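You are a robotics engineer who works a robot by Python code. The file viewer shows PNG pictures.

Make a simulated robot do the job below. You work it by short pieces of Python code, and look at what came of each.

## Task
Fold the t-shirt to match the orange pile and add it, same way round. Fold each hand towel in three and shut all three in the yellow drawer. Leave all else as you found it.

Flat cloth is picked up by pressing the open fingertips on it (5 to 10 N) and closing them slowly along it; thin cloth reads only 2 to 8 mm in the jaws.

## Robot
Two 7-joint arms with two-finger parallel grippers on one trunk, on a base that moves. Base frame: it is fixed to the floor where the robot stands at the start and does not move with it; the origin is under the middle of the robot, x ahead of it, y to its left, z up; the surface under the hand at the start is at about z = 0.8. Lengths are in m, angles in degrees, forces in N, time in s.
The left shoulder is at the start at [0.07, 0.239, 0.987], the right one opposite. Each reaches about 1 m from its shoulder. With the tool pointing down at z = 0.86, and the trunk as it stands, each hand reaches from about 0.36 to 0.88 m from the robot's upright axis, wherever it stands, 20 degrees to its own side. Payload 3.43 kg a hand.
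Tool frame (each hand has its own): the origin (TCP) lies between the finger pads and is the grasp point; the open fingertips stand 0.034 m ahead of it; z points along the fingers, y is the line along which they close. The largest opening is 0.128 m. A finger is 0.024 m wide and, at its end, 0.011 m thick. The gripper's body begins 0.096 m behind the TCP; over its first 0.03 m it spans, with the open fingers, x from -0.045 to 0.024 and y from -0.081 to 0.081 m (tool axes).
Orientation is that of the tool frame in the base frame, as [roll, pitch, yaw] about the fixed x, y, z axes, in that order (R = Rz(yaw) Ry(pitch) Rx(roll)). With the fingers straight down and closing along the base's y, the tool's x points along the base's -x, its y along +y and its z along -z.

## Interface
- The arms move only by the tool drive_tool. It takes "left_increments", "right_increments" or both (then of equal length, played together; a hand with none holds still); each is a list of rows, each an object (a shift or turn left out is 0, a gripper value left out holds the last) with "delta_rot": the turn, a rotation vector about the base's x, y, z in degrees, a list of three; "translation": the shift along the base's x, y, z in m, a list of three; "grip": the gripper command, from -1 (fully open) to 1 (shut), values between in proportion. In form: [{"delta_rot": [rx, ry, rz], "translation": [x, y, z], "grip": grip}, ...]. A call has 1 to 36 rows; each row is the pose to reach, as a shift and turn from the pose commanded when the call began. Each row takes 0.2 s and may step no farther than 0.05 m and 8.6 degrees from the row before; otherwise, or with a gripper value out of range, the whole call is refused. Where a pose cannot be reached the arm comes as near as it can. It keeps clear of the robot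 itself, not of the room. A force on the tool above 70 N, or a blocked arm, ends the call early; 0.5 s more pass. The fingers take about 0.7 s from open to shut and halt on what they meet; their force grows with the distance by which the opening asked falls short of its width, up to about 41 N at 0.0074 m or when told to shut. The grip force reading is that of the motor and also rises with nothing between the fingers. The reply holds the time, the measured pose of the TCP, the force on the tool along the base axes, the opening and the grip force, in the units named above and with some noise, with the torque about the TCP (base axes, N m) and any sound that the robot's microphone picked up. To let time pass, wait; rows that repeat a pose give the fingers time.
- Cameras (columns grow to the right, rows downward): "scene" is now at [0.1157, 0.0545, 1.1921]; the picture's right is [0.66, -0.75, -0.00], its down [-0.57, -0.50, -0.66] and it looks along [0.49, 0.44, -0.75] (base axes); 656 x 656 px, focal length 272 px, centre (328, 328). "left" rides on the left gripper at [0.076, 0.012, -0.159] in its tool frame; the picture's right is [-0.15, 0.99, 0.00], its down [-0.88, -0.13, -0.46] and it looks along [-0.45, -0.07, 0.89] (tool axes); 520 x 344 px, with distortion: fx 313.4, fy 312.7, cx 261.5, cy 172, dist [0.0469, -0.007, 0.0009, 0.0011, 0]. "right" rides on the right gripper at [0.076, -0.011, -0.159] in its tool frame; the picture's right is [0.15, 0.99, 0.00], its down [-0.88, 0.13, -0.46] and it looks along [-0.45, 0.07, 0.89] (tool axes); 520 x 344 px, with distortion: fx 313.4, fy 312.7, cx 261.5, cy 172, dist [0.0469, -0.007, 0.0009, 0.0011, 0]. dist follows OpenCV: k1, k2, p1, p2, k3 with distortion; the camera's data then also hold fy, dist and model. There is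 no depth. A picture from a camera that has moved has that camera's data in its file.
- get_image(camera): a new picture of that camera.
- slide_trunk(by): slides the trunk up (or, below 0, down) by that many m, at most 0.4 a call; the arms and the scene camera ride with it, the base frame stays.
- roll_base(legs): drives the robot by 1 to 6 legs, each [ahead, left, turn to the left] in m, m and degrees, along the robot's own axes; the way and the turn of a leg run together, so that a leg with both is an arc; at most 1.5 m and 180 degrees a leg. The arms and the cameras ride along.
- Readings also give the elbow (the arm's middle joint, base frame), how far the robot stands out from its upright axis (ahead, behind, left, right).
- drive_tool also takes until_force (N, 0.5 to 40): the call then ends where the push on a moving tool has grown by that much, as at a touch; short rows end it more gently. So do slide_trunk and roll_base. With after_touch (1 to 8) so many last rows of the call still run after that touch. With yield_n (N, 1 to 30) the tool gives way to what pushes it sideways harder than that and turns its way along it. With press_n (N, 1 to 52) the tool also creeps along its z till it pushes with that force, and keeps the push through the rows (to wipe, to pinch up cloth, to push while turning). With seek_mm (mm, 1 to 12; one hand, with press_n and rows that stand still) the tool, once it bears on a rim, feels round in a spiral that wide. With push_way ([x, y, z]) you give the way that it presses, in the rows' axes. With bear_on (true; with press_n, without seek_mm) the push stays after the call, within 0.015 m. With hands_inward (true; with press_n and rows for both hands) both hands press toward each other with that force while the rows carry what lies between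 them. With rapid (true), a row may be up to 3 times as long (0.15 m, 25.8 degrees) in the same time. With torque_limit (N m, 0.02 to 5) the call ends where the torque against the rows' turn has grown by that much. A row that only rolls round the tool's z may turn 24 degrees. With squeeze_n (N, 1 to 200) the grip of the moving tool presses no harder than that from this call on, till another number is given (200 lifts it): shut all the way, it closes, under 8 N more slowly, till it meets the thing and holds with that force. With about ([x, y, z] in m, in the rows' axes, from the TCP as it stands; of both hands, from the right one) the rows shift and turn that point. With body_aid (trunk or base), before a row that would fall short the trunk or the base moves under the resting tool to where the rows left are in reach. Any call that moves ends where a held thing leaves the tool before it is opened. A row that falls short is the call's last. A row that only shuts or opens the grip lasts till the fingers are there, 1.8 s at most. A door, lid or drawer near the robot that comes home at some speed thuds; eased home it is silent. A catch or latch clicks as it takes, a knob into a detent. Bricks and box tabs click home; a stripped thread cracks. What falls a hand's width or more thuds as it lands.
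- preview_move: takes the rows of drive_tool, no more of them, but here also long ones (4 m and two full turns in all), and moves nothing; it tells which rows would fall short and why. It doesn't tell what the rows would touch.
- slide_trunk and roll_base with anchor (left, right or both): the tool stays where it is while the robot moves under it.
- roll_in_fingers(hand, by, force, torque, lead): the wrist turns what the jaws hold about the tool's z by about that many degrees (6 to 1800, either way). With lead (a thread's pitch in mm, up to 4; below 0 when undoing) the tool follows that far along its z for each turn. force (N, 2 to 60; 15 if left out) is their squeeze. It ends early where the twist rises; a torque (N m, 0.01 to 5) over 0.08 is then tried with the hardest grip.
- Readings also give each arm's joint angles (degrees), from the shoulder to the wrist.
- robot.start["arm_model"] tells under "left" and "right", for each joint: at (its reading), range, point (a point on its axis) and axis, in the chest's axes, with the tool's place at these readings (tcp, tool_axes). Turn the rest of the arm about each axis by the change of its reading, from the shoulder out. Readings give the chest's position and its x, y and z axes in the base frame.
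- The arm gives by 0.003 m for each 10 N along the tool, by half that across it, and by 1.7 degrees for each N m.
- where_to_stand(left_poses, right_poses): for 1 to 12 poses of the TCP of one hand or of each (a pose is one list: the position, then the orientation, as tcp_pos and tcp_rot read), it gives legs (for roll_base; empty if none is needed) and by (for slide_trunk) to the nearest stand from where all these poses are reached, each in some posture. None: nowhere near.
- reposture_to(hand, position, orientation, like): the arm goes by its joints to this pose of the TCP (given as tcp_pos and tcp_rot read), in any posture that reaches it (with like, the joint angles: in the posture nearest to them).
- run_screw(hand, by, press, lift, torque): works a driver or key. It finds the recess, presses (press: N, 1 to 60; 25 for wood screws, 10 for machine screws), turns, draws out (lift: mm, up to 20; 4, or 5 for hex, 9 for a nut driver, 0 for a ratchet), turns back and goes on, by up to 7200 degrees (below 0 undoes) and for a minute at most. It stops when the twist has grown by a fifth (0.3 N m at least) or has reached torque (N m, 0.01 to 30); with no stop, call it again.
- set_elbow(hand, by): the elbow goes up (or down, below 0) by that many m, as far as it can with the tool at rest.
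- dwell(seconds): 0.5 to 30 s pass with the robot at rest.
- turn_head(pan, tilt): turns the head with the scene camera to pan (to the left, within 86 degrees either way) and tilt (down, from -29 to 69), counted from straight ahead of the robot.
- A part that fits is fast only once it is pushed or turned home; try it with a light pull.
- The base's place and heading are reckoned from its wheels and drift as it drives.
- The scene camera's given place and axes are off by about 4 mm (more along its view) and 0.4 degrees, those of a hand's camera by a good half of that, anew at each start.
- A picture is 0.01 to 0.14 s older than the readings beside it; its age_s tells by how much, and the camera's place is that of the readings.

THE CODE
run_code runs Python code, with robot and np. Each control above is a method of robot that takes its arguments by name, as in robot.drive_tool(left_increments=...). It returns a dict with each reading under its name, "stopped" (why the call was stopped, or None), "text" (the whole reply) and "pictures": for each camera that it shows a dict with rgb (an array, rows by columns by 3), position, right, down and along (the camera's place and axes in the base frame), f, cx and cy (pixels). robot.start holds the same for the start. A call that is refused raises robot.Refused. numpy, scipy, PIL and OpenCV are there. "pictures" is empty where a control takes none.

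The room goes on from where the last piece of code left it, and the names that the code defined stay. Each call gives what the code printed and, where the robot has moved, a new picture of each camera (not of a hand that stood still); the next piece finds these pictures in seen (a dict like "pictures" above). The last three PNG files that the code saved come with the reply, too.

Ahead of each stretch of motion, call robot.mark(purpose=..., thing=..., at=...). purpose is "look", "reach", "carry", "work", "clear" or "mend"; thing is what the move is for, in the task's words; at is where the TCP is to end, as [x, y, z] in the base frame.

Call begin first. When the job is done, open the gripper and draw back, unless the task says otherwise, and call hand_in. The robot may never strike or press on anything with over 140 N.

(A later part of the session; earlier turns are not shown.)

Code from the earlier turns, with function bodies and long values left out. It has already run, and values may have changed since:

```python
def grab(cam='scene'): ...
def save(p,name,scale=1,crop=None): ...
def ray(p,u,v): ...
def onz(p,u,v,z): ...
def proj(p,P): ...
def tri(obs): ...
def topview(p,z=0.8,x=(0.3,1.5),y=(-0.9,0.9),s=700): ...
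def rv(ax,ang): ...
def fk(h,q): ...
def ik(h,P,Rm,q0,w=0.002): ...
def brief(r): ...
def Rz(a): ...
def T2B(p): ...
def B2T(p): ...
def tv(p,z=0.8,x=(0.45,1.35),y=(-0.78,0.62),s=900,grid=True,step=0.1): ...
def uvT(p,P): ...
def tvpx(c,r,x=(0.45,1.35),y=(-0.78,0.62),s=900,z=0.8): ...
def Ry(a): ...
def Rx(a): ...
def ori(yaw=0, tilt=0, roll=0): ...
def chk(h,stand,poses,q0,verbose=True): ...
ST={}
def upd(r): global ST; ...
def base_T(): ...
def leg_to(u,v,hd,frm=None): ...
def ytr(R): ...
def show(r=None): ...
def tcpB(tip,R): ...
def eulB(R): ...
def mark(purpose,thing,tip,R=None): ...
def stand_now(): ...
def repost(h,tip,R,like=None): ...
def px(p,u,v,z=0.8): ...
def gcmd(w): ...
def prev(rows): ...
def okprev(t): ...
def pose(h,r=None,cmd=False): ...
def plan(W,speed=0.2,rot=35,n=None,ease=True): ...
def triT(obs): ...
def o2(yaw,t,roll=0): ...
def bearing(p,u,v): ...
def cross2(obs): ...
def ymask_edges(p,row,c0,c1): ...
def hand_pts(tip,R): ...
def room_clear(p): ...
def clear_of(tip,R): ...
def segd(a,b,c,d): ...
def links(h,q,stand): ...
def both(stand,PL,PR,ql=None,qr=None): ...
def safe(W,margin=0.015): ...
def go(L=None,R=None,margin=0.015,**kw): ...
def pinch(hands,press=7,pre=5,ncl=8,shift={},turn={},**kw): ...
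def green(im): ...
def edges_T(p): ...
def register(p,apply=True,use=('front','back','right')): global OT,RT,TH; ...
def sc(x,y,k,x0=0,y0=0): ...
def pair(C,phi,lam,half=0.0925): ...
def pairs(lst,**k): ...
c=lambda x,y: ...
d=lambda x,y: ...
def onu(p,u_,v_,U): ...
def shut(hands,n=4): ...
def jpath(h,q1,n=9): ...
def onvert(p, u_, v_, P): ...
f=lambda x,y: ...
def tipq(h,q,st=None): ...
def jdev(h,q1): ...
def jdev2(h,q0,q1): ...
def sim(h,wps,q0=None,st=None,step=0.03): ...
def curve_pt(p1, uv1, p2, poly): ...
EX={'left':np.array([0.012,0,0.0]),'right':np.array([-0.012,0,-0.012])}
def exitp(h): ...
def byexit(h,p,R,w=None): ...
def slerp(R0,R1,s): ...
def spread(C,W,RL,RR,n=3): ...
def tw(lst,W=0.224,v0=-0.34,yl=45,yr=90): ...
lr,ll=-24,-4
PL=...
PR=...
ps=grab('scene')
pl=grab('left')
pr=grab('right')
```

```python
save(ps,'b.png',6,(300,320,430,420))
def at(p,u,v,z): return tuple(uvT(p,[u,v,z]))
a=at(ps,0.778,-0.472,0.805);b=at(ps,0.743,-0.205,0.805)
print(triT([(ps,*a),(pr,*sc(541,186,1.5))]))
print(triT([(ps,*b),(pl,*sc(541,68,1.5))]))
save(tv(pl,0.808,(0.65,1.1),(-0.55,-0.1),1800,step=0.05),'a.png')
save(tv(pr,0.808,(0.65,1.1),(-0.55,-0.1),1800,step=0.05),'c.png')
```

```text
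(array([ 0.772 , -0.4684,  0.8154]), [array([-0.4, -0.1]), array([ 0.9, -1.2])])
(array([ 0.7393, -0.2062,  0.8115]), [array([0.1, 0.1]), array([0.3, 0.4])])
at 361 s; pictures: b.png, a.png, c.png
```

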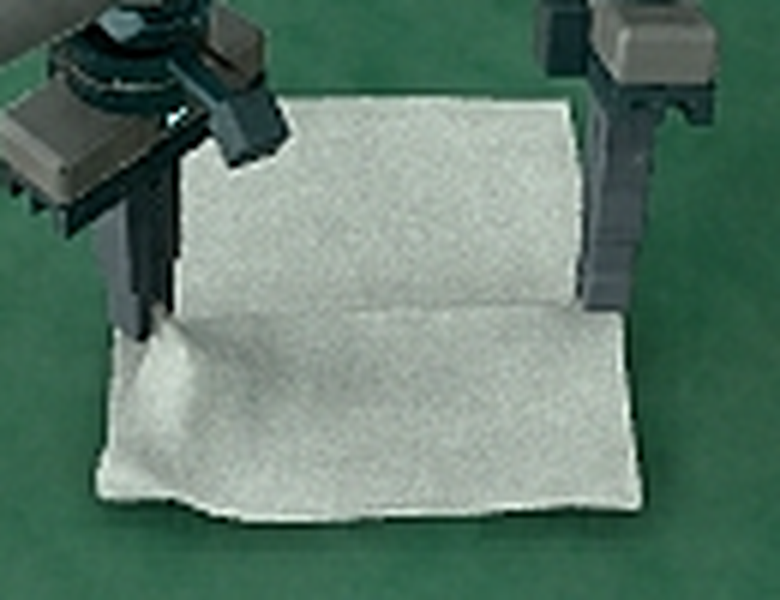

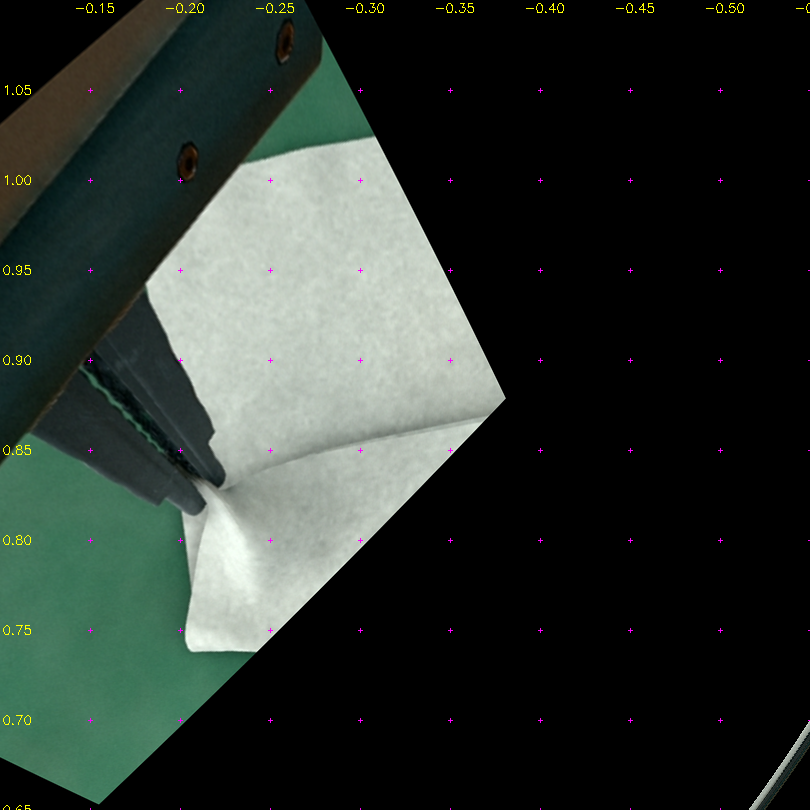

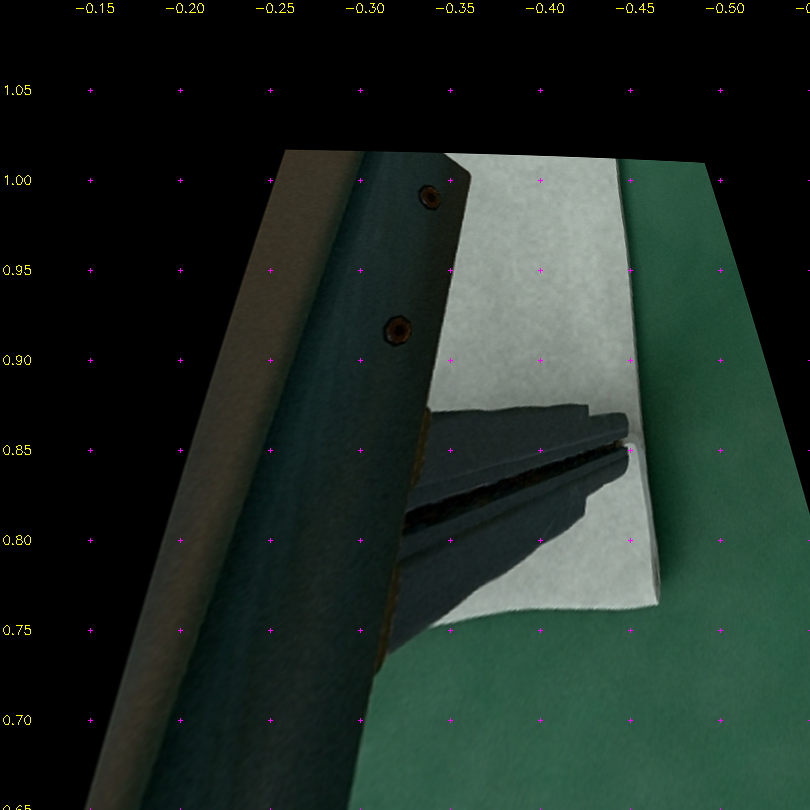

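```python
Q=Rz(np.radians(8))
st=stand_now();print(st)
PL=[([0.838,-0.209,0.816],Q@o2(45,-2)),([0.86,-0.20,0.83],Q@o2(50,-2)),([0.985,-0.19,0.86],Q@o2(90,-4)),([0.987,-0.19,0.805],Q@o2(90,-4)),([0.93,-0.2,0.90],Q@o2(90,10)),([0.82,-0.21,0.9],Q@o2(90,35)),([0.74,-0.22,0.83],Q@o2(90,50))]
PR=[([0.895,-0.446,0.818],Q@o2(90,-20)),([0.93,-0.44,0.82],Q@o2(90,-12)),([1.03,-0.425,0.86],Q@o2(90,-4)),([1.033,-0.425,0.805],Q@o2(90,-4)),([0.97,-0.43,0.90],Q@o2(90,10)),([0.86,-0.44,0.9],Q@o2(90,35)),([0.78,-0.45,0.83],Q@o2(90,50))]
for s in [st,(st[0],st[1],st[2],st[3]-0.12),(st[0]+0.06,st[1],st[2],st[3]-0.05)]:
    print(s)
    for h,P in (('left',PL),('right',PR)):
        q0=chk(h,s,[pose(h)],ST[h+'_joint angles'],False)[-1][0]
        sim(h,P,q0,s)
```

```text
(np.float64(0.20521784434939844), np.float64(-0.32227618986356243), np.float64(3.862712652714837), 1.3229)
(np.float64(0.20521784434939844), np.float64(-0.32227618986356243), np.float64(3.862712652714837), 1.3229)
   l [ 0.84 -0.21  0.82] [ 54  15 -66  74  55 -94 101] err 0.000 elb [0.6  0.02 1.09] max v 0.03
   l [ 0.86 -0.2   0.83] [ 56  14 -64  70  55 -94 102] err 0.000 elb [0.61 0.02 1.1 ] max v 0.02
   l [ 0.98 -0.19  0.86] [ 73  -8 -58  10  55 -81 111] err 0.006 elb [ 0.67 -0.14  1.22] max v 0.00
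   l [ 0.99 -0.19  0.8 ] [ 69  -8 -59  10  55 -74 111] err 0.014 elb [ 0.66 -0.14  1.19] max v -0.14
   l [ 0.93 -0.2   0.9 ] [ 61  13 -61  72  48 -93 142] err 0.000 elb [0.63 0.01 1.13] max v 0.01
   l [ 0.82 -0.21  0.9 ] [ 47  23 -70 113  19 -97 166] err 0.000 elb [0.55 0.08 1.06] max v 0.08
   l [ 0.74 -0.22  0.83] [ 29  24 -77 118 -16 -93 170] err 0.000 elb [0.45 0.08 0.97] max v 0.08
   r [ 0.9  -0.45  0.82] [  74    8 -106   32  104  -86  -71] err 0.000 elb [ 0.7  -0.56  1.2 ] max v -0.56
   r [ 0.93 -0.44  0.82] [  75    9 -106   36  101  -79  -68] err 0.000 elb [ 0.7  -0.57  1.21] max v -0.56
   r [ 1.03 -0.42  0.86] [  76   -2 -102   10  100  -74  -82] err 0.013 elb [ 0.7  -0.48  1.22] max v -0.48
   r [ 1.03 -0.42  0.8 ] [  72   -2 -102   10   98  -68  -82] err 0.021 elb [ 0.69 -0.49  1.19] max v -0.49
   r [ 0.97 -0.43  0.9 ] [  85   23 -107   70   84  -64  -43] err 0.004 elb [ 0.7  -0.67  1.28] max v -0.48
   r [ 0.86 -0.44  0.9 ] [  78   38 -109  114   33  -67    1] err 0.000 elb [ 0.65 -0.77  1.24] max v -0.70
   r [ 0.78 -0.45  0.83] [  61   40 -114  122   -6  -78   17] err 0.000 elb [ 0.6  -0.79  1.14] max v -0.78
(np.float64(0.20521784434939844), np.float64(-0.32227618986356243), np.float64(3.862712652714837), 1.2029)
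   l [ 0.84 -0.21  0.82] [  61   16  -62   83   62 -105  106] err 0.000 elb [0.62 0.04 1.02] max v 0.04
   l [ 0.86 -0.2   0.83] [  63   15  -60   79   62 -106  108] err 0.000 elb [0.63 0.03 1.03] max v 0.03
   l [ 0.98 -0.19  0.86] [ 78  -2 -57  26  57 -96 118] err 0.000 elb [ 0.68 -0.1   1.13] max v 0.02
   l [ 0.99 -0.19  0.8 ] [ 77  -8 -58  10  56 -87 111] err 0.001 elb [ 0.67 -0.14  1.13] max v -0.11
   l [ 0.93 -0.2   0.9 ] [  68   13  -57   77   52 -105  144] err 0.000 elb [0.65 0.01 1.06] max v 0.01
   l [ 0.82 -0.21  0.9 ] [  57   22  -64  120   30 -110  166] err 0.000 elb [0.6  0.07 0.99] max v 0.07
   l [ 0.74 -0.22  0.83] [  42   23  -78  131   -4 -111  170] err 0.000 elb [0.52 0.07 0.91] max v 0.08
   r [ 0.9  -0.45  0.82] [  84   15 -104   50  106  -92  -61] err 0.000 elb [ 0.71 -0.61  1.16] max v -0.61
   r [ 0.93 -0.44  0.82] [  85   16 -104   51  102  -86  -60] err 0.000 elb [ 0.71 -0.61  1.16] max v -0.61
   r [ 1.03 -0.42  0.86] [  85   -2 -102   10  102  -86  -82] err 0.004 elb [ 0.71 -0.48  1.16] max v -0.48
   r [ 1.03 -0.42  0.8 ] [  81   -2 -102   10  101  -81  -82] err 0.008 elb [ 0.7  -0.48  1.13] max v -0.48
   r [ 0.97 -0.43  0.9 ] [  94   25 -105   75   90  -72  -43] err 0.000 elb [ 0.7  -0.68  1.23] max v -0.56
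   r [ 0.86 -0.44  0.9 ] [  92   40 -108  121   47  -71   -1] err 0.000 elb [ 0.65 -0.78  1.21] max v -0.71
   r [ 0.78 -0.45  0.83] [  76   41 -115  136    7  -86   16] err 0.000 elb [ 0.63 -0.8   1.11] max v -0.79
(np.float64(0.26521784434939843), np.float64(-0.32227618986356243), np.float64(3.862712652714837), 1.2729)
   l [ 0.84 -0.21  0.82] [  53   20  -64   93   58 -102  111] err 0.000 elb [0.65 0.06 1.04] max v 0.06
   l [ 0.86 -0.2   0.83] [  55   19  -62   89   58 -103  113] err 0.000 elb [0.65 0.06 1.05] max v 0.06
   l [ 0.98 -0.19  0.86] [  65    7  -56   54   55 -100  131] err 0.000 elb [ 0.71 -0.03  1.11] max v 0.05
   l [ 0.99 -0.19  0.8 ] [ 62   5 -57  48  53 -94 128] err 0.000 elb [ 0.7  -0.04  1.09] max v -0.03
   l [ 0.93 -0.2   0.9 ] [  58   16  -57   89   48 -105  149] err 0.000 elb [0.67 0.04 1.07] max v 0.04
   l [ 0.82 -0.21  0.9 ] [  47   23  -68  126   20 -110  168] err 0.000 elb [0.61 0.08 1.01] max v 0.08
   l [ 0.74 -0.22  0.83] [  29   24  -81  131  -18 -106  170] err 0.000 elb [0.51 0.08 0.92] max v 0.08
   r [ 0.9  -0.45  0.82] [  80   21 -106   65  103  -84  -51] err 0.000 elb [ 0.76 -0.65  1.19] max v -0.65
   r [ 0.93 -0.44  0.82] [  81   21 -106   66   98  -79  -50] err 0.000 elb [ 0.76 -0.65  1.2 ] max v -0.65
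   r [ 1.03 -0.42  0.86] [  83   13 -104   47   98  -78  -61] err 0.000 elb [ 0.77 -0.6   1.22] max v -0.60
   r [ 1.03 -0.42  0.8 ] [  78   10 -104   38   97  -75  -65] err 0.000 elb [ 0.77 -0.57  1.18] max v -0.57
   r [ 0.97 -0.43  0.9 ] [  89   29 -106   88   81  -68  -32] err 0.000 elb [ 0.75 -0.71  1.26] max v -0.62
   r [ 0.86 -0.44  0.9 ] [  82   40 -109  128   34  -76    7] err 0.000 elb [ 0.71 -0.79  1.22] max v -0.73
   r [ 0.78 -0.45  0.83] [  64   39 -119  135   -6  -91   19] err 0.000 elb [ 0.67 -0.79  1.11] max v -0.79
at 361 s; pictures: none, as the robot has not moved
```

```python
PL=[([0.836,-0.209,0.812],Q@o2(45,-2),None)]
PR=[([0.893,-0.446,0.816],Q@o2(90,-20),None)]
mark('work','white hand towel',*PR[-1][:2])
r=go(L=PL,R=PR,speed=0.06,quiet=True)
mark('clear','white hand towel',[0.94,-0.44,0.85],Q@o2(90,-10))
PL=[([0.836,-0.209,0.812],Q@o2(45,-2),0.04),([0.845,-0.203,0.83],Q@o2(45,-2),0.045),([0.86,-0.19,0.87],Q@o2(30,0),0.045)]
PR=[([0.896,-0.446,0.816],Q@o2(90,-20),0.018),([0.93,-0.442,0.814],Q@o2(90,-13),0.018),([0.945,-0.44,0.87],Q@o2(90,-8),0.04)]
rows=plan({'left':PL,'right':PR},0.06,35,None,True)
print(len(rows['left_increments']));print(prev(rows))
for a,b in zip(rows['left_increments'],rows['right_increments']): print(np.round(a['translation'],3),round(a.get('grip',9),2),np.round(b['translation'],3),round(b.get('grip',9),2))
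show()
```

```text
12
every row is in reach
[-0.001 -0.     0.   ] 0.78 [ 0. -0. -0.] 0.89
[-0.001  0.     0.   ] 0.6 [ 0.001  0.    -0.   ] 0.81
[-0.001  0.001  0.   ] 0.39 [ 0.002  0.    -0.   ] 0.72
[-0.     0.002  0.003] 0.35 [ 0.008  0.002 -0.   ] 0.72
[0.003 0.005 0.01 ] 0.33 [ 0.021  0.007 -0.001] 0.72
[0.006 0.008 0.018] 0.3 [ 0.031  0.01  -0.001] 0.72
[0.008 0.011 0.026] 0.3 [0.035 0.012 0.002] 0.65
[0.011 0.014 0.034] 0.3 [0.039 0.013 0.011] 0.58
[0.013 0.017 0.041] 0.3 [0.041 0.014 0.022] 0.51
[0.014 0.02  0.047] 0.3 [0.042 0.014 0.033] 0.46
[0.016 0.022 0.053] 0.3 [0.043 0.014 0.045] 0.42
[0.017 0.024 0.058] 0.3 [0.043 0.014 0.056] 0.38
t=362.2 stop=None base=[ 0.205 -0.322  3.863] cz=1.323
  l tip=[ 0.837 -0.21   0.812] ytr=[52.7 -1.4  1.8] F=[-0.2 -0.5  0.3] w=0.0038 gf=40.9 q=[54, 15, -66, 76, 55, -94, 101] elb=[0.6  0.03 1.09]
  r tip=[ 0.893 -0.446  0.817] ytr=[98.   0.2 20.3] F=[-1.7 -2.1  2.3] w=0.0026 gf=41.0 q=[75, 10, -105, 38, 103, -86, -67] elb=[ 0.7  -0.58  1.2 ]
at 362 s; pictures: scene, right, left
```

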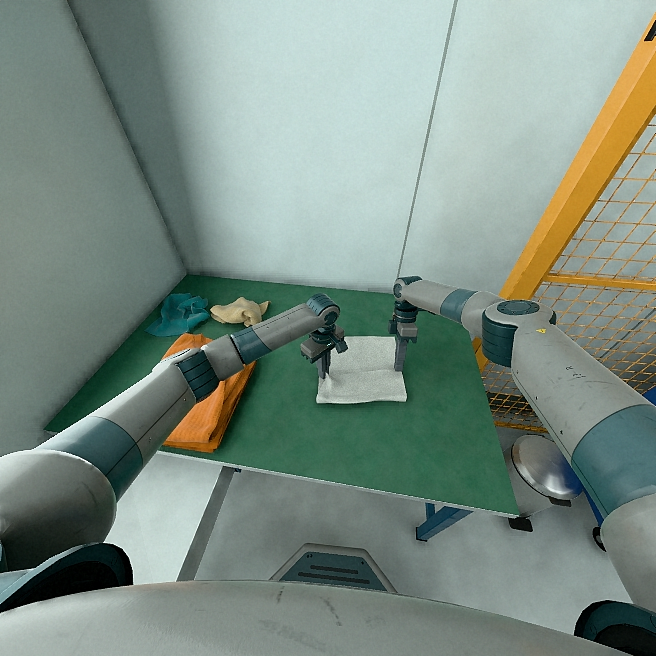

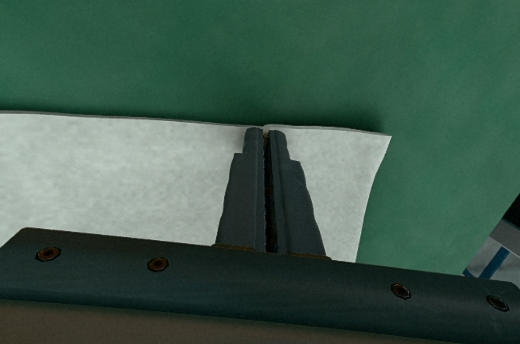

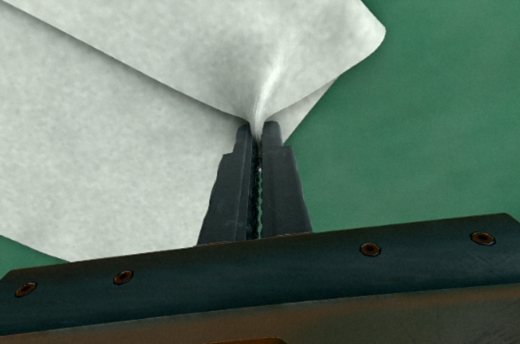

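```python
PL=[([0.836,-0.209,0.812],Q@o2(45,-2),0.036),([0.842,-0.204,0.83],Q@o2(45,-2),0.045),([0.86,-0.19,0.87],Q@o2(25,0),0.045)]
PR=[([0.895,-0.446,0.818],Q@o2(90,-20),0.02),([0.928,-0.442,0.818],Q@o2(90,-13),0.02),([0.945,-0.44,0.87],Q@o2(90,-8),0.04)]
r=go(L=PL,R=PR,speed=0.06)
ps=grab('scene');pl=grab('left');pr=grab('right')
save(tv(ps,0.805,(0.6,1.15),(-0.62,-0.05),1500,step=0.05),'a.png')
save(pl,'l.png',1.5);save(pr,'r.png',1.5)
```

```text
t=365.4 stop=None base=[ 0.205 -0.322  3.863] cz=1.323
  l tip=[ 0.86 -0.19  0.87] ytr=[33.4 -0.   0.1] F=[-0.  -0.5  0. ] w=0.0458 gf=0.0 q=[60, 18, -67, 79, 59, -96, 83] elb=[0.62 0.05 1.13]
  r tip=[ 0.945 -0.441  0.87 ] ytr=[98.1 -0.   7.8] F=[-0.2 -0.7  0.1] w=0.0406 gf=0.0 q=[81, 16, -106, 51, 99, -77, -59] elb=[ 0.71 -0.61  1.25]
at 365 s; pictures: scene, right, left, a.png, l.png, r.png
```

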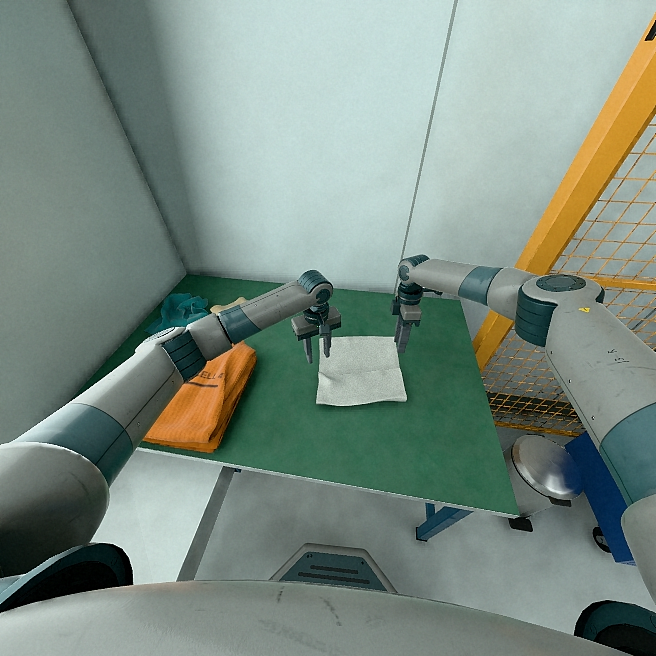

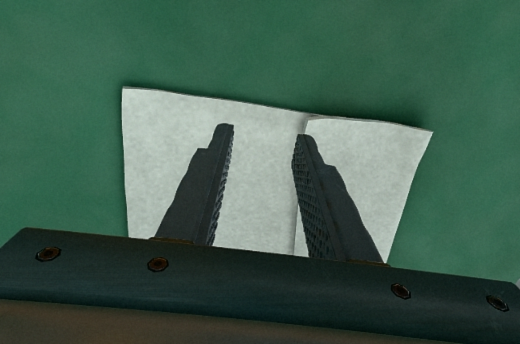

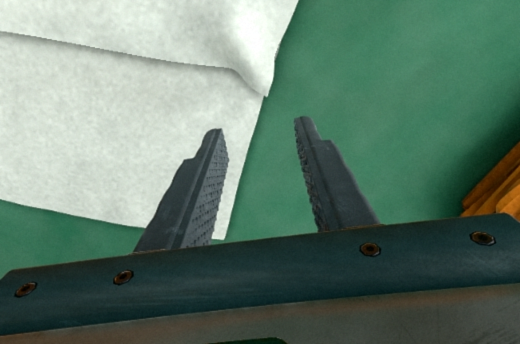

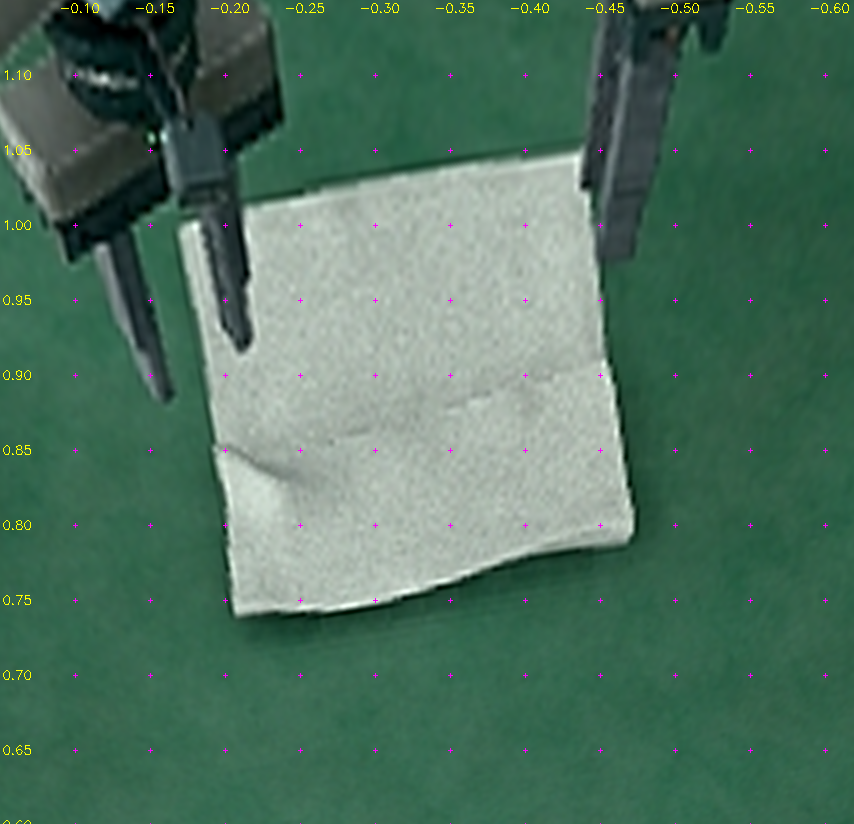

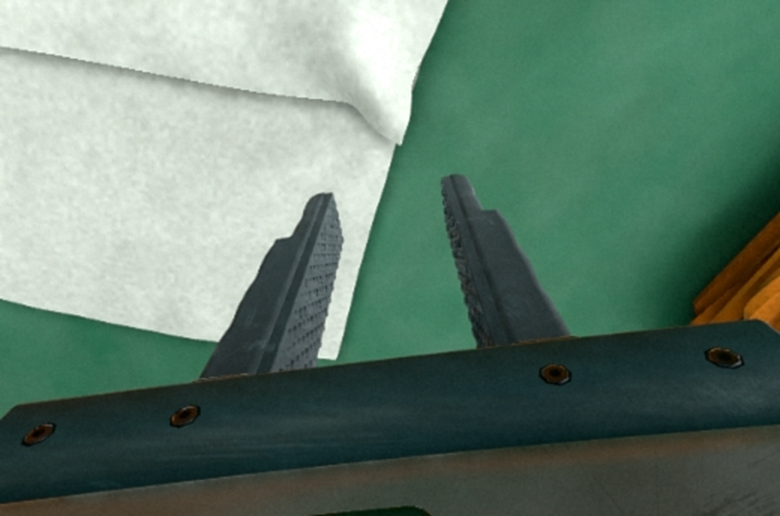

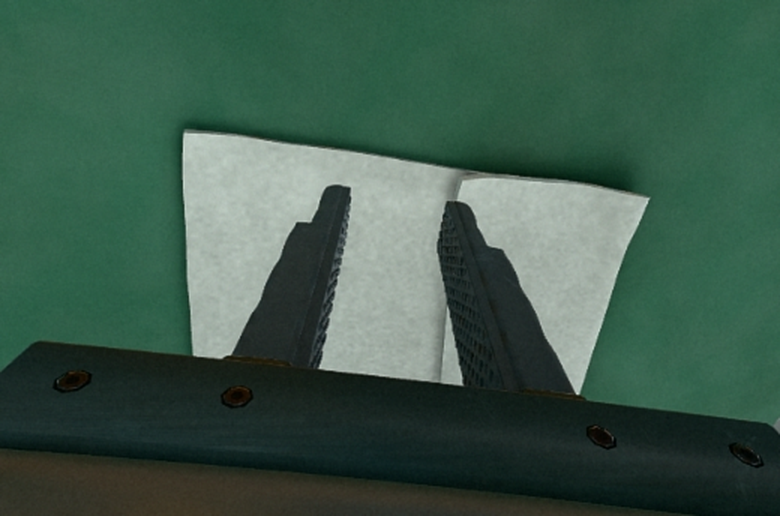

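```python
PL=[([0.985,-0.19,0.86],Q@o2(-30,-4)),([0.985,-0.19,0.86],Q@o2(-90,-4)),([0.987,-0.19,0.805],Q@o2(-90,-4)),([0.93,-0.2,0.90],Q@o2(-90,10)),([0.82,-0.21,0.9],Q@o2(-90,35)),([0.74,-0.22,0.83],Q@o2(-90,50))]
PR=[([1.03,-0.425,0.86],Q@o2(90,-4)),([1.033,-0.425,0.805],Q@o2(90,-4)),([0.97,-0.43,0.90],Q@o2(90,10)),([0.86,-0.44,0.9],Q@o2(90,35)),([0.78,-0.45,0.83],Q@o2(90,50))]
for s in [(0.30,-0.25,3.9,1.323),(0.28,-0.28,3.9,1.323)]:
    print(s)
    for h,P in (('left',PL),('right',PR)):
        sim(h,P,ST[h+'_joint angles'],s)
print({k:v for k,v in ST.items() if 'out' in k or 'stand' in k})
print(r['text'])
save(ps,'b.png',6,(135,280,285,350))
```

```text
(0.3, -0.25, 3.9, 1.323)
   l [ 0.98 -0.19  0.86] [ 66   5 -74  57  66 -90  23] err 0.000 elb [0.74 0.03 1.16] max v 0.11
   l [ 0.98 -0.19  0.86] [ 68   6 -80  57  71 -87 -36] err 0.000 elb [0.75 0.03 1.17] max v 0.03
   l [ 0.99 -0.19  0.8 ] [ 65   3 -81  49  69 -82 -41] err 0.000 elb [0.74 0.01 1.15] max v 0.02
   l [ 0.93 -0.2   0.9 ] [ 67  15 -82  90  59 -89 -13] err 0.000 elb [0.74 0.1  1.17] max v 0.10
   l [ 0.82 -0.21  0.9 ] [  61   16  -95  121   25 -104   14] err 0.000 elb [0.71 0.1  1.12] max v 0.11
   l [ 0.74 -0.22  0.83] [  43   13 -106  121  -10 -113   15] err 0.000 elb [0.63 0.08 1.01] max v 0.10
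   r [ 1.03 -0.42  0.86] [  81   24 -107   60   96  -72  -58] err 0.000 elb [ 0.79 -0.6   1.25] max v -0.57
   r [ 1.03 -0.42  0.8 ] [  76   20 -107   52   95  -68  -62] err 0.000 elb [ 0.79 -0.58  1.22] max v -0.58
   r [ 0.97 -0.43  0.9 ] [  86   38 -110   96   76  -63  -31] err 0.000 elb [ 0.75 -0.7   1.29] max v -0.62
   r [ 0.86 -0.44  0.9 ] [  74   51 -111  131   23  -72    4] err 0.000 elb [ 0.68 -0.78  1.23] max v -0.72
   r [ 0.78 -0.45  0.83] [  53   51 -118  133  -19  -82   17] err 0.000 elb [ 0.63 -0.79  1.14] max v -0.78
(0.28, -0.28, 3.9, 1.323)
   l [ 0.98 -0.19  0.86] [ 67   6 -74  52  67 -89  17] err 0.000 elb [0.73 0.   1.17] max v 0.09
   l [ 0.98 -0.19  0.86] [ 69   6 -78  52  71 -87 -42] err 0.000 elb [0.73 0.01 1.18] max v 0.01
   l [ 0.99 -0.19  0.8 ] [ 66   3 -80  43  70 -81 -46] err 0.000 elb [ 0.72 -0.02  1.15] max v -0.00
   l [ 0.93 -0.2   0.9 ] [ 67  17 -81  88  59 -88 -17] err 0.000 elb [0.71 0.08 1.17] max v 0.08
   l [ 0.82 -0.21  0.9 ] [  60   21  -92  121   25 -101   10] err 0.000 elb [0.68 0.11 1.12] max v 0.11
   l [ 0.74 -0.22  0.83] [  49   16 -110  122   -6 -110   21] err 0.000 elb [0.63 0.07 1.04] max v 0.10
   r [ 1.03 -0.42  0.86] [  80   18 -106   51   97  -73  -61] err 0.000 elb [ 0.78 -0.59  1.25] max v -0.58
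   r [ 1.03 -0.42  0.8 ] [  75   14 -106   42   97  -70  -66] err 0.000 elb [ 0.77 -0.56  1.21] max v -0.56
   r [ 0.97 -0.43  0.9 ] [  86   33 -110   90   78  -63  -32] err 0.000 elb [ 0.75 -0.7   1.29] max v -0.61
   r [ 0.86 -0.44  0.9 ] [  76   46 -111  128   26  -73    5] err 0.000 elb [ 0.69 -0.78  1.24] max v -0.72
   r [ 0.78 -0.45  0.83] [  56   46 -118  131  -15  -84   18] err 0.000 elb [ 0.64 -0.79  1.13] max v -0.78
{"left joints allow a turn about the tool's z of": [260.0, -110.0], "right joints allow a turn about the tool's z of": [240.0, -110.0], 'stands out': [0.83, 0.3, 0.43, 0.41]}
clock: 365.4
left_tcp_pos: [0.8879, 0.0091, 0.9039]
left_tcp_rot: [179.9, 0.0, -134.2]
left_wrist_force: [0.1, -0.5, 0.0]
left_ft_torque: [0.07, 0.01, -0.02]
left_width: 0.0458
left_finger_force: 0.0
left_joint angles: [60.0, 18.0, -67.1, 79.3, 59.3, -95.8, 83.3]
left_elbow: [0.598, 0.19, 1.126]
right_tcp_pos: [1.0292, -0.2157, 0.9035]
right_tcp_rot: [172.2, 0.0, -69.5]
right_wrist_force: [-0.1, -0.7, 0.1]
right_ft_torque: [0.14, -0.01, -0.05]
right_width: 0.0406
right_finger_force: 0.0
right_joint angles: [81.4, 15.8, -106.0, 51.3, 99.0, -76.9, -59.4]
right_elbow: [0.833, -0.438, 1.251]
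left joints allow a turn about the tool's z of: [260.0, -110.0]
right joints allow a turn about the tool's z of: [240.0, -110.0]
trunk travel left (down, up): [-0.803, 0.137]
robot x, y, heading: [0.2774, -0.2611, 16.3]
stands out: [0.83, 0.3, 0.43, 0.41]
chest position: [0.2826, -0.2609, 1.3228]
chest axes: [[0.9592, 0.2827, -0.0052], [-0.2827, 0.9592, 0.0001], [0.005, 0.0014, 1.0]]
head pan, tilt: [5.0, 45.1]
stops so far: 1, the hardest at 98 N
at 365 s; pictures: b.png
```

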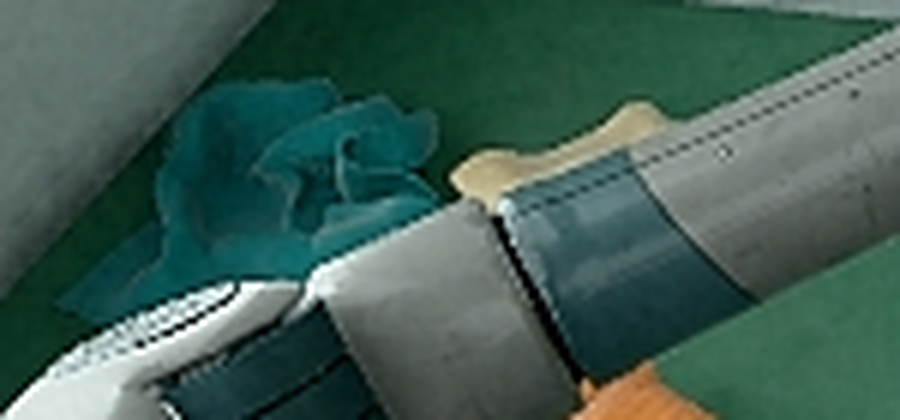

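```python
mark('reach','white hand towel',[1.03,-0.42,0.86],Q@o2(90,-4))
r=upd(robot.roll_base(legs=[leg_to(0.29,-0.27,3.9)]));show()
ps=grab('scene');register(ps)
PL=[([0.965,-0.16,0.875],Q@o2(-30,-2),0.045),([0.985,-0.19,0.86],Q@o2(-90,-4),0.045)]
PR=[([1.03,-0.405,0.868],Q@o2(90,-6),0.045),([1.033,-0.42,0.86],Q@o2(90,-4),0.045)]
r=go(L=PL,R=PR,speed=0.1,rot=40)
ps=grab('scene');pl=grab('left');pr=grab('right')
save(tv(ps,0.803,(0.6,1.15),(-0.62,-0.05),1500,step=0.05),'a.png')
save(tv(pl,0.803,(0.8,1.15),(-0.4,-0.05),2000,step=0.05),'l.png');save(tv(pr,0.803,(0.8,1.15),(-0.6,-0.25),2000,step=0.05),'r.png')
```

```text
t=367.6 stop=None base=[ 0.29  -0.271  3.863] cz=1.323
  l tip=[ 0.945 -0.136  0.87 ] ytr=[33.6  0.   0.1] F=[-0.  -0.2  0.4] w=0.0458 gf=0.1 q=[60, 18, -67, 79, 59, -96, 83] elb=[0.7  0.1  1.13]
  r tip=[ 1.031 -0.386  0.87 ] ytr=[98.3 -0.   7.8] F=[ 0.1 -0.9  0.4] w=0.0406 gf=0.0 q=[81, 16, -106, 51, 99, -77, -59] elb=[ 0.8  -0.56  1.25]
register {'front': 74, 'back': 69, 'right': 71} du,dv -0.0026 0.0041 dth 0.23 res 0.0009
t=371.7 stop=None base=[ 0.288 -0.27   4.094] cz=1.323
  l tip=[ 0.986 -0.191  0.86 ] ytr=[-82.1  -0.1  -4.1] F=[-0.1  0.   0.1] w=0.0458 gf=0.0 q=[69, 7, -79, 56, 71, -88, -38] elb=[0.74 0.02 1.17]
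  r tip=[ 1.033 -0.42   0.86 ] ytr=[98.1 -0.   4.1] F=[ 0.  -0.9  0.6] w=0.0435 gf=0.1 q=[81, 22, -106, 58, 95, -72, -58] elb=[ 0.79 -0.6   1.25]
at 372 s; pictures: scene, right, left, a.png, l.png, r.png
```

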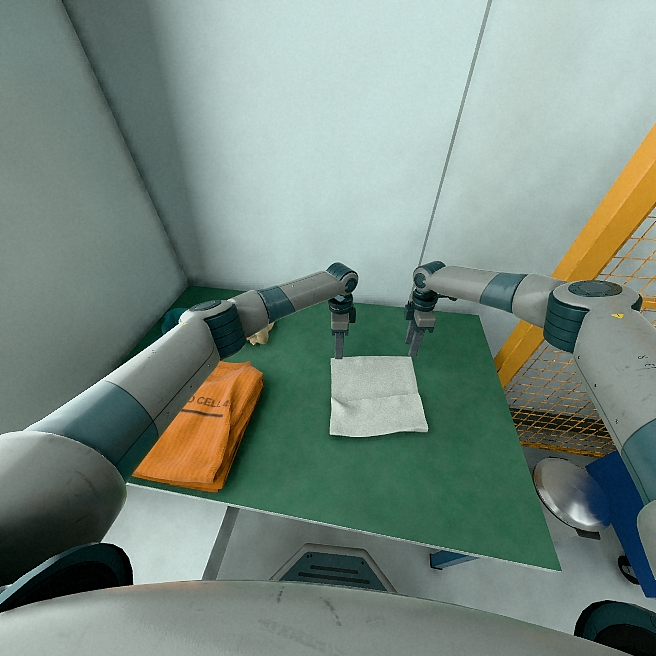

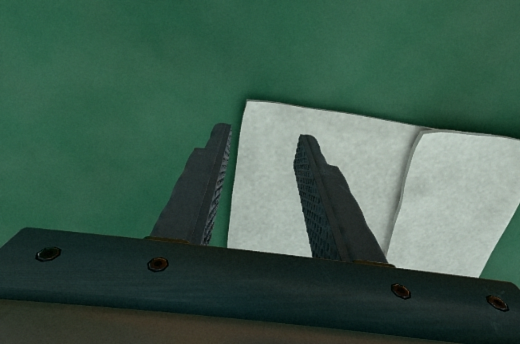

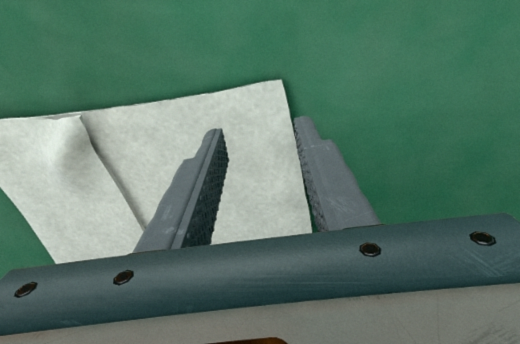

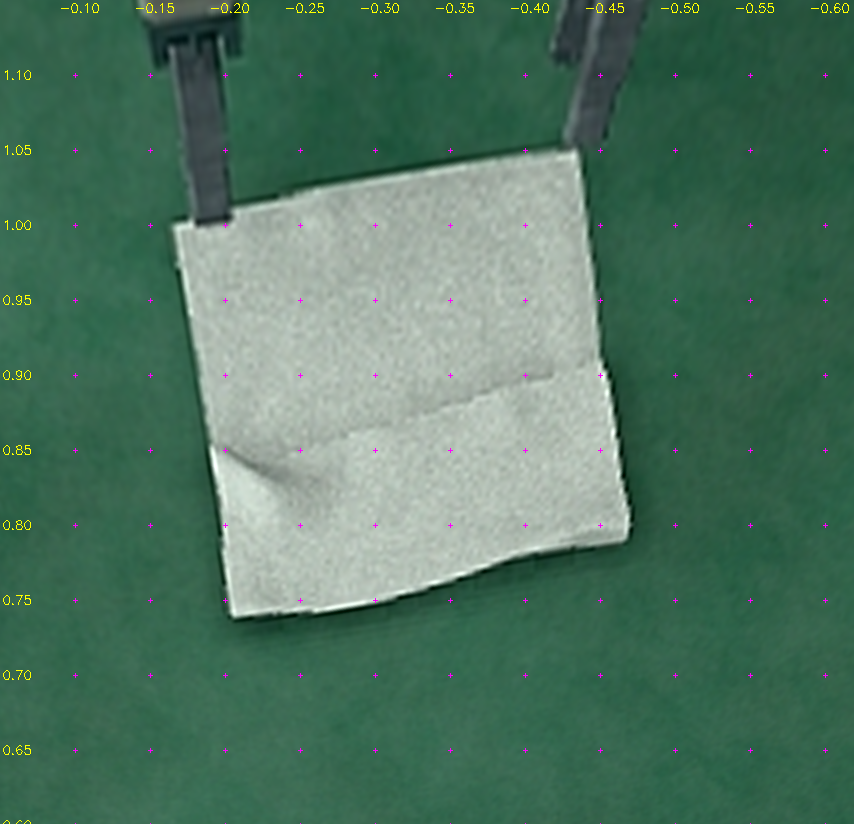

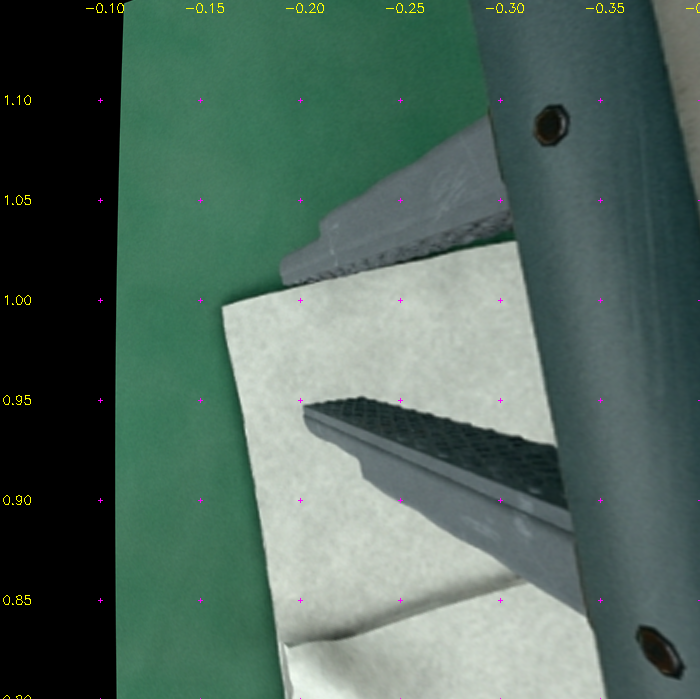

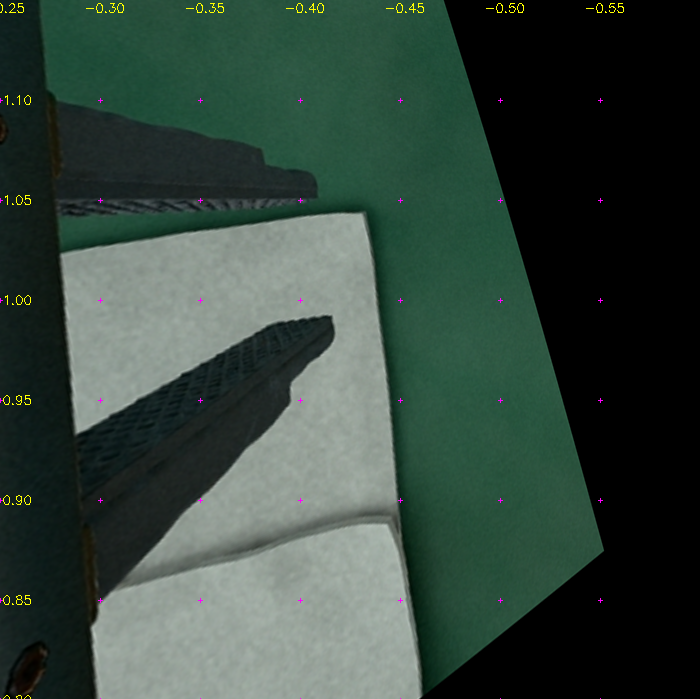

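```python
QL=Rz(np.radians(10));QR=Rz(np.radians(6))
RLp=QL@o2(-90,-4);RRp=QR@o2(90,-4)
cL=np.array([0.997,-0.161,0])+QL@np.array([-0.019,-0.021,0.806]);cR=np.array([1.043,-0.432,0])+QR@np.array([-0.019,0.021,0.806])
print(cL,cR)
mark('reach','white hand towel',cR,RRp)
r=go(L=[(cL,RLp,0.05)],R=[(cR,RRp,0.05)],speed=0.08)
r=pinch(['left','right'],press=6,pre=4,ncl=8,shift={'left':QL@np.array([-0.016,0,0]),'right':QR@np.array([-0.016,0,0])})
ps=grab('scene');pl=grab('left');pr=grab('right')
save(ps,'b.png',6,(310,330,450,450))
save(pl,'l.png',1.5);save(pr,'r.png',1.5)
```

```text
[ 0.9819 -0.185   0.806 ] [ 1.0219 -0.4131  0.806 ]
t=373.5 stop=None base=[ 0.288 -0.27   4.094] cz=1.322
  l tip=[ 0.981 -0.185  0.806] ytr=[-80.1  -0.1  -3.8] F=[ 0.1 -0.5  0.7] w=0.0487 gf=0.1 q=[66, 6, -81, 53, 69, -82, -38] elb=[0.73 0.02 1.15]
  r tip=[ 1.022 -0.413  0.806] ytr=[96.2  0.2  3.7] F=[-0.  -1.1  1.2] w=0.0505 gf=0.0 q=[77, 20, -108, 56, 94, -68, -56] elb=[ 0.78 -0.59  1.22]
t=377.1 stop=None base=[ 0.288 -0.27   4.094] cz=1.322
  l tip=[ 0.964 -0.188  0.805] ytr=[-79.9  -0.   -4.1] F=[-1.9 -1.   8.7] w=0.0043 gf=41.0 q=[64, 8, -81, 57, 69, -83, -35] elb=[0.72 0.03 1.14]
  r tip=[ 1.007 -0.414  0.803] ytr=[96.1  0.4  3.7] F=[3.3 0.5 5.1] w=0.0064 gf=12.3 q=[77, 22, -108, 60, 93, -67, -53] elb=[ 0.78 -0.6   1.22]
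at 377 s; pictures: scene, right, left, b.png, l.png, r.png
```

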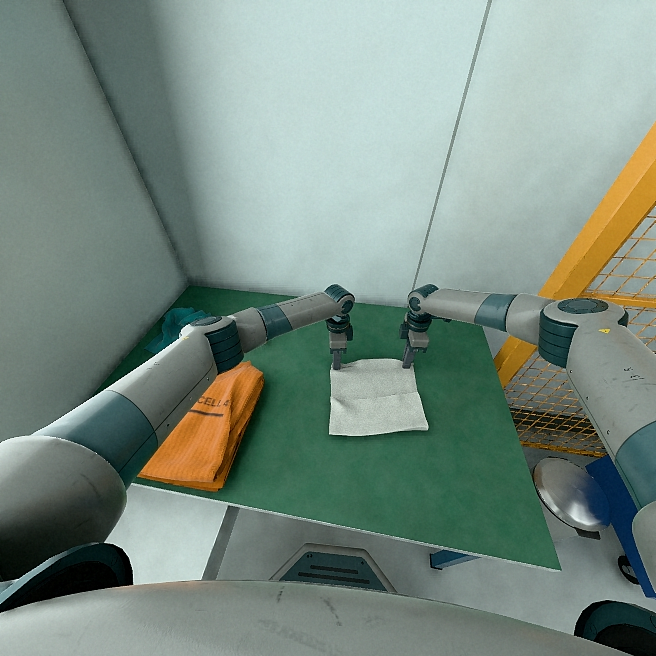

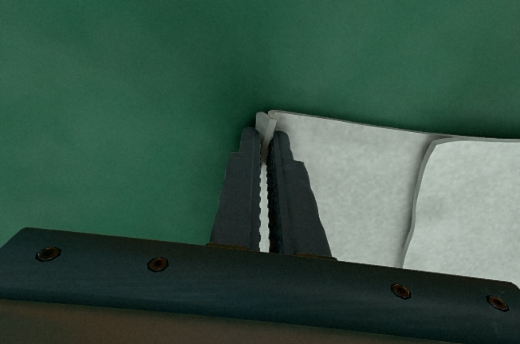

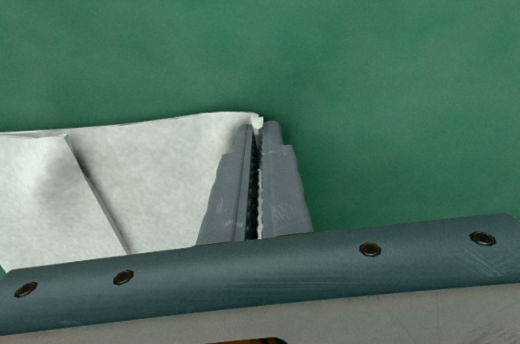

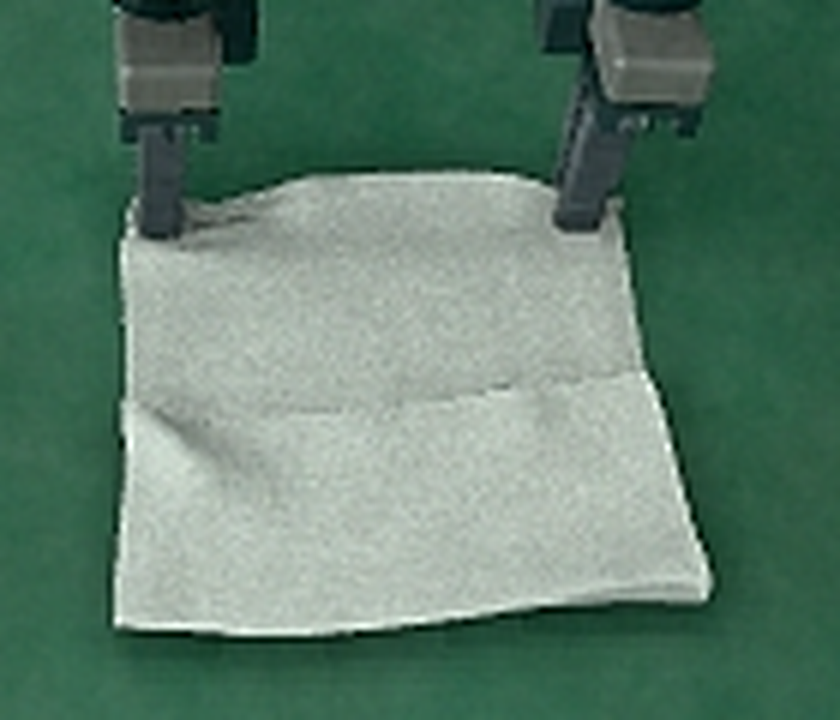

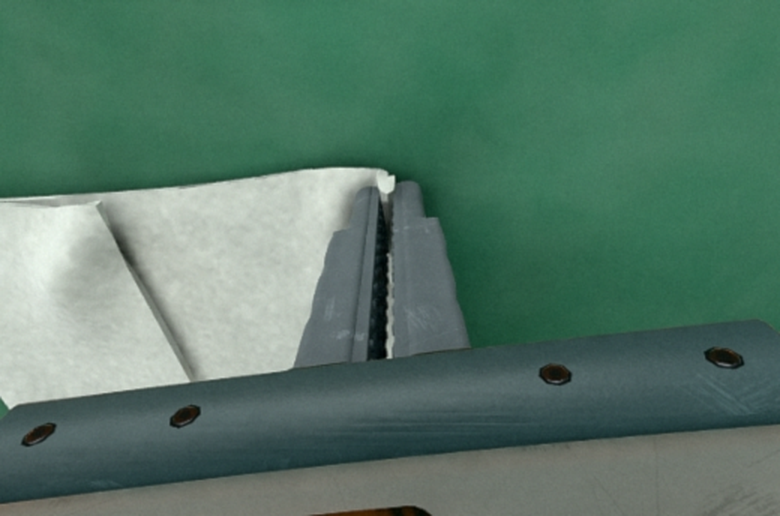

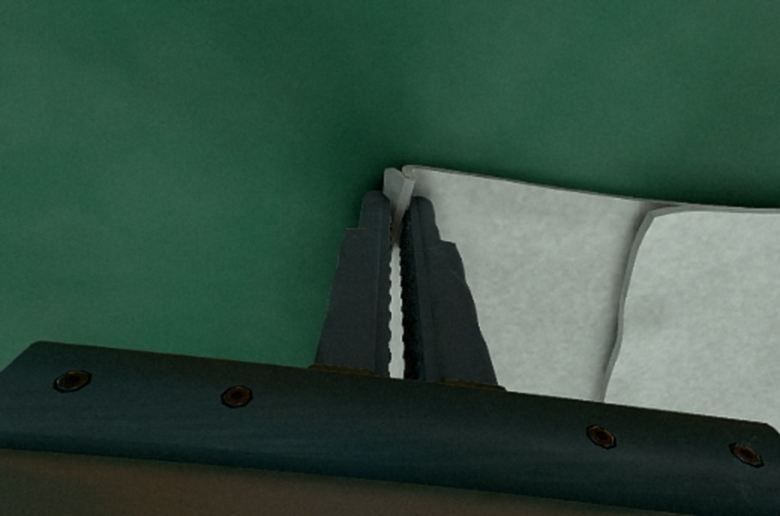

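```python
def fold2(tL,tR,eL,eR,Q,short=0.012,zend=0.832,lean=50):
    P={}
    for h,t,e,yw in (('left',tL,eL,-90),('right',tR,eR,90)):
        t=np.array(t[:2]);e=np.array(e[:2]);d=(e-t);D=np.linalg.norm(d);d/=D;rr=D/2
        P[h]=[([*(t+d*s),z],Q@o2(yw,l),None) for s,z,l in ((0.03,0.855,5),(rr,0.805+0.85*rr,22),(D-0.045,0.868,40),(D-short,zend,lean))]
    return P['left'],P['right']
PL,PR=fold2(pose('left')[0],pose('right')[0],[0.782,-0.218],[0.827,-0.442],Q)
sim('left',PL);sim('right',PR)
mark('work','white hand towel',*PR[-1][:2])
r=go(L=PL,R=PR,speed=0.1,margin=0.008)
ps=grab('scene');pl=grab('left');pr=grab('right')
save(tv(ps,0.812,(0.6,1.15),(-0.62,-0.05),1500,step=0.05),'a.png')
save(pl,'l.png',1.5);save(pr,'r.png',1.5)
```

```text
l [ 0.93 -0.19  0.86] [ 65  15 -82  80  62 -85 -22] err 0.000 elb [0.72 0.08 1.15] max v 0.08
   l [ 0.87 -0.2   0.88] [ 63  20 -86 107  42 -92  -1] err 0.000 elb [0.7  0.11 1.14] max v 0.11
   l [ 0.83 -0.21  0.87] [  57   18  -97  119   15 -100   12] err 0.000 elb [0.68 0.1  1.09] max v 0.11
   l [ 0.79 -0.22  0.83] [  51   16 -107  117   -2 -104   18] err 0.000 elb [0.65 0.08 1.05] max v 0.09
   r [ 0.98 -0.42  0.86] [  82   30 -110   82   82  -63  -38] err 0.000 elb [ 0.76 -0.67  1.26] max v -0.64
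   r [ 0.92 -0.43  0.88] [  81   41 -110  112   51  -63  -10] err 0.000 elb [ 0.72 -0.74  1.26] max v -0.69
   r [ 0.87 -0.44  0.87] [  69   47 -111  126   14  -72    8] err 0.000 elb [ 0.68 -0.77  1.2 ] max v -0.75
   r [ 0.84 -0.44  0.83] [  58   47 -114  126  -10  -77   16] err 0.000 elb [ 0.65 -0.78  1.15] max v -0.78
t=380.5 stop=None base=[ 0.288 -0.27   4.094] cz=1.323
  l tip=[ 0.795 -0.216  0.831] ytr=[-82.4  -0.3  50. ] F=[-0.2 -0.5  0.7] w=0.0041 gf=40.7 q=[53, 15, -109, 118, -2, -105, 20] elb=[0.66 0.08 1.06]
  r tip=[ 0.837 -0.441  0.831] ytr=[ 97.5   0.2 -49.9] F=[-0.5  0.1 -2.5] w=0.0041 gf=40.8 q=[61, 46, -119, 127, -11, -79, 20] elb=[ 0.67 -0.77  1.16]
at 381 s; pictures: scene, right, left, a.png, l.png, r.png
```

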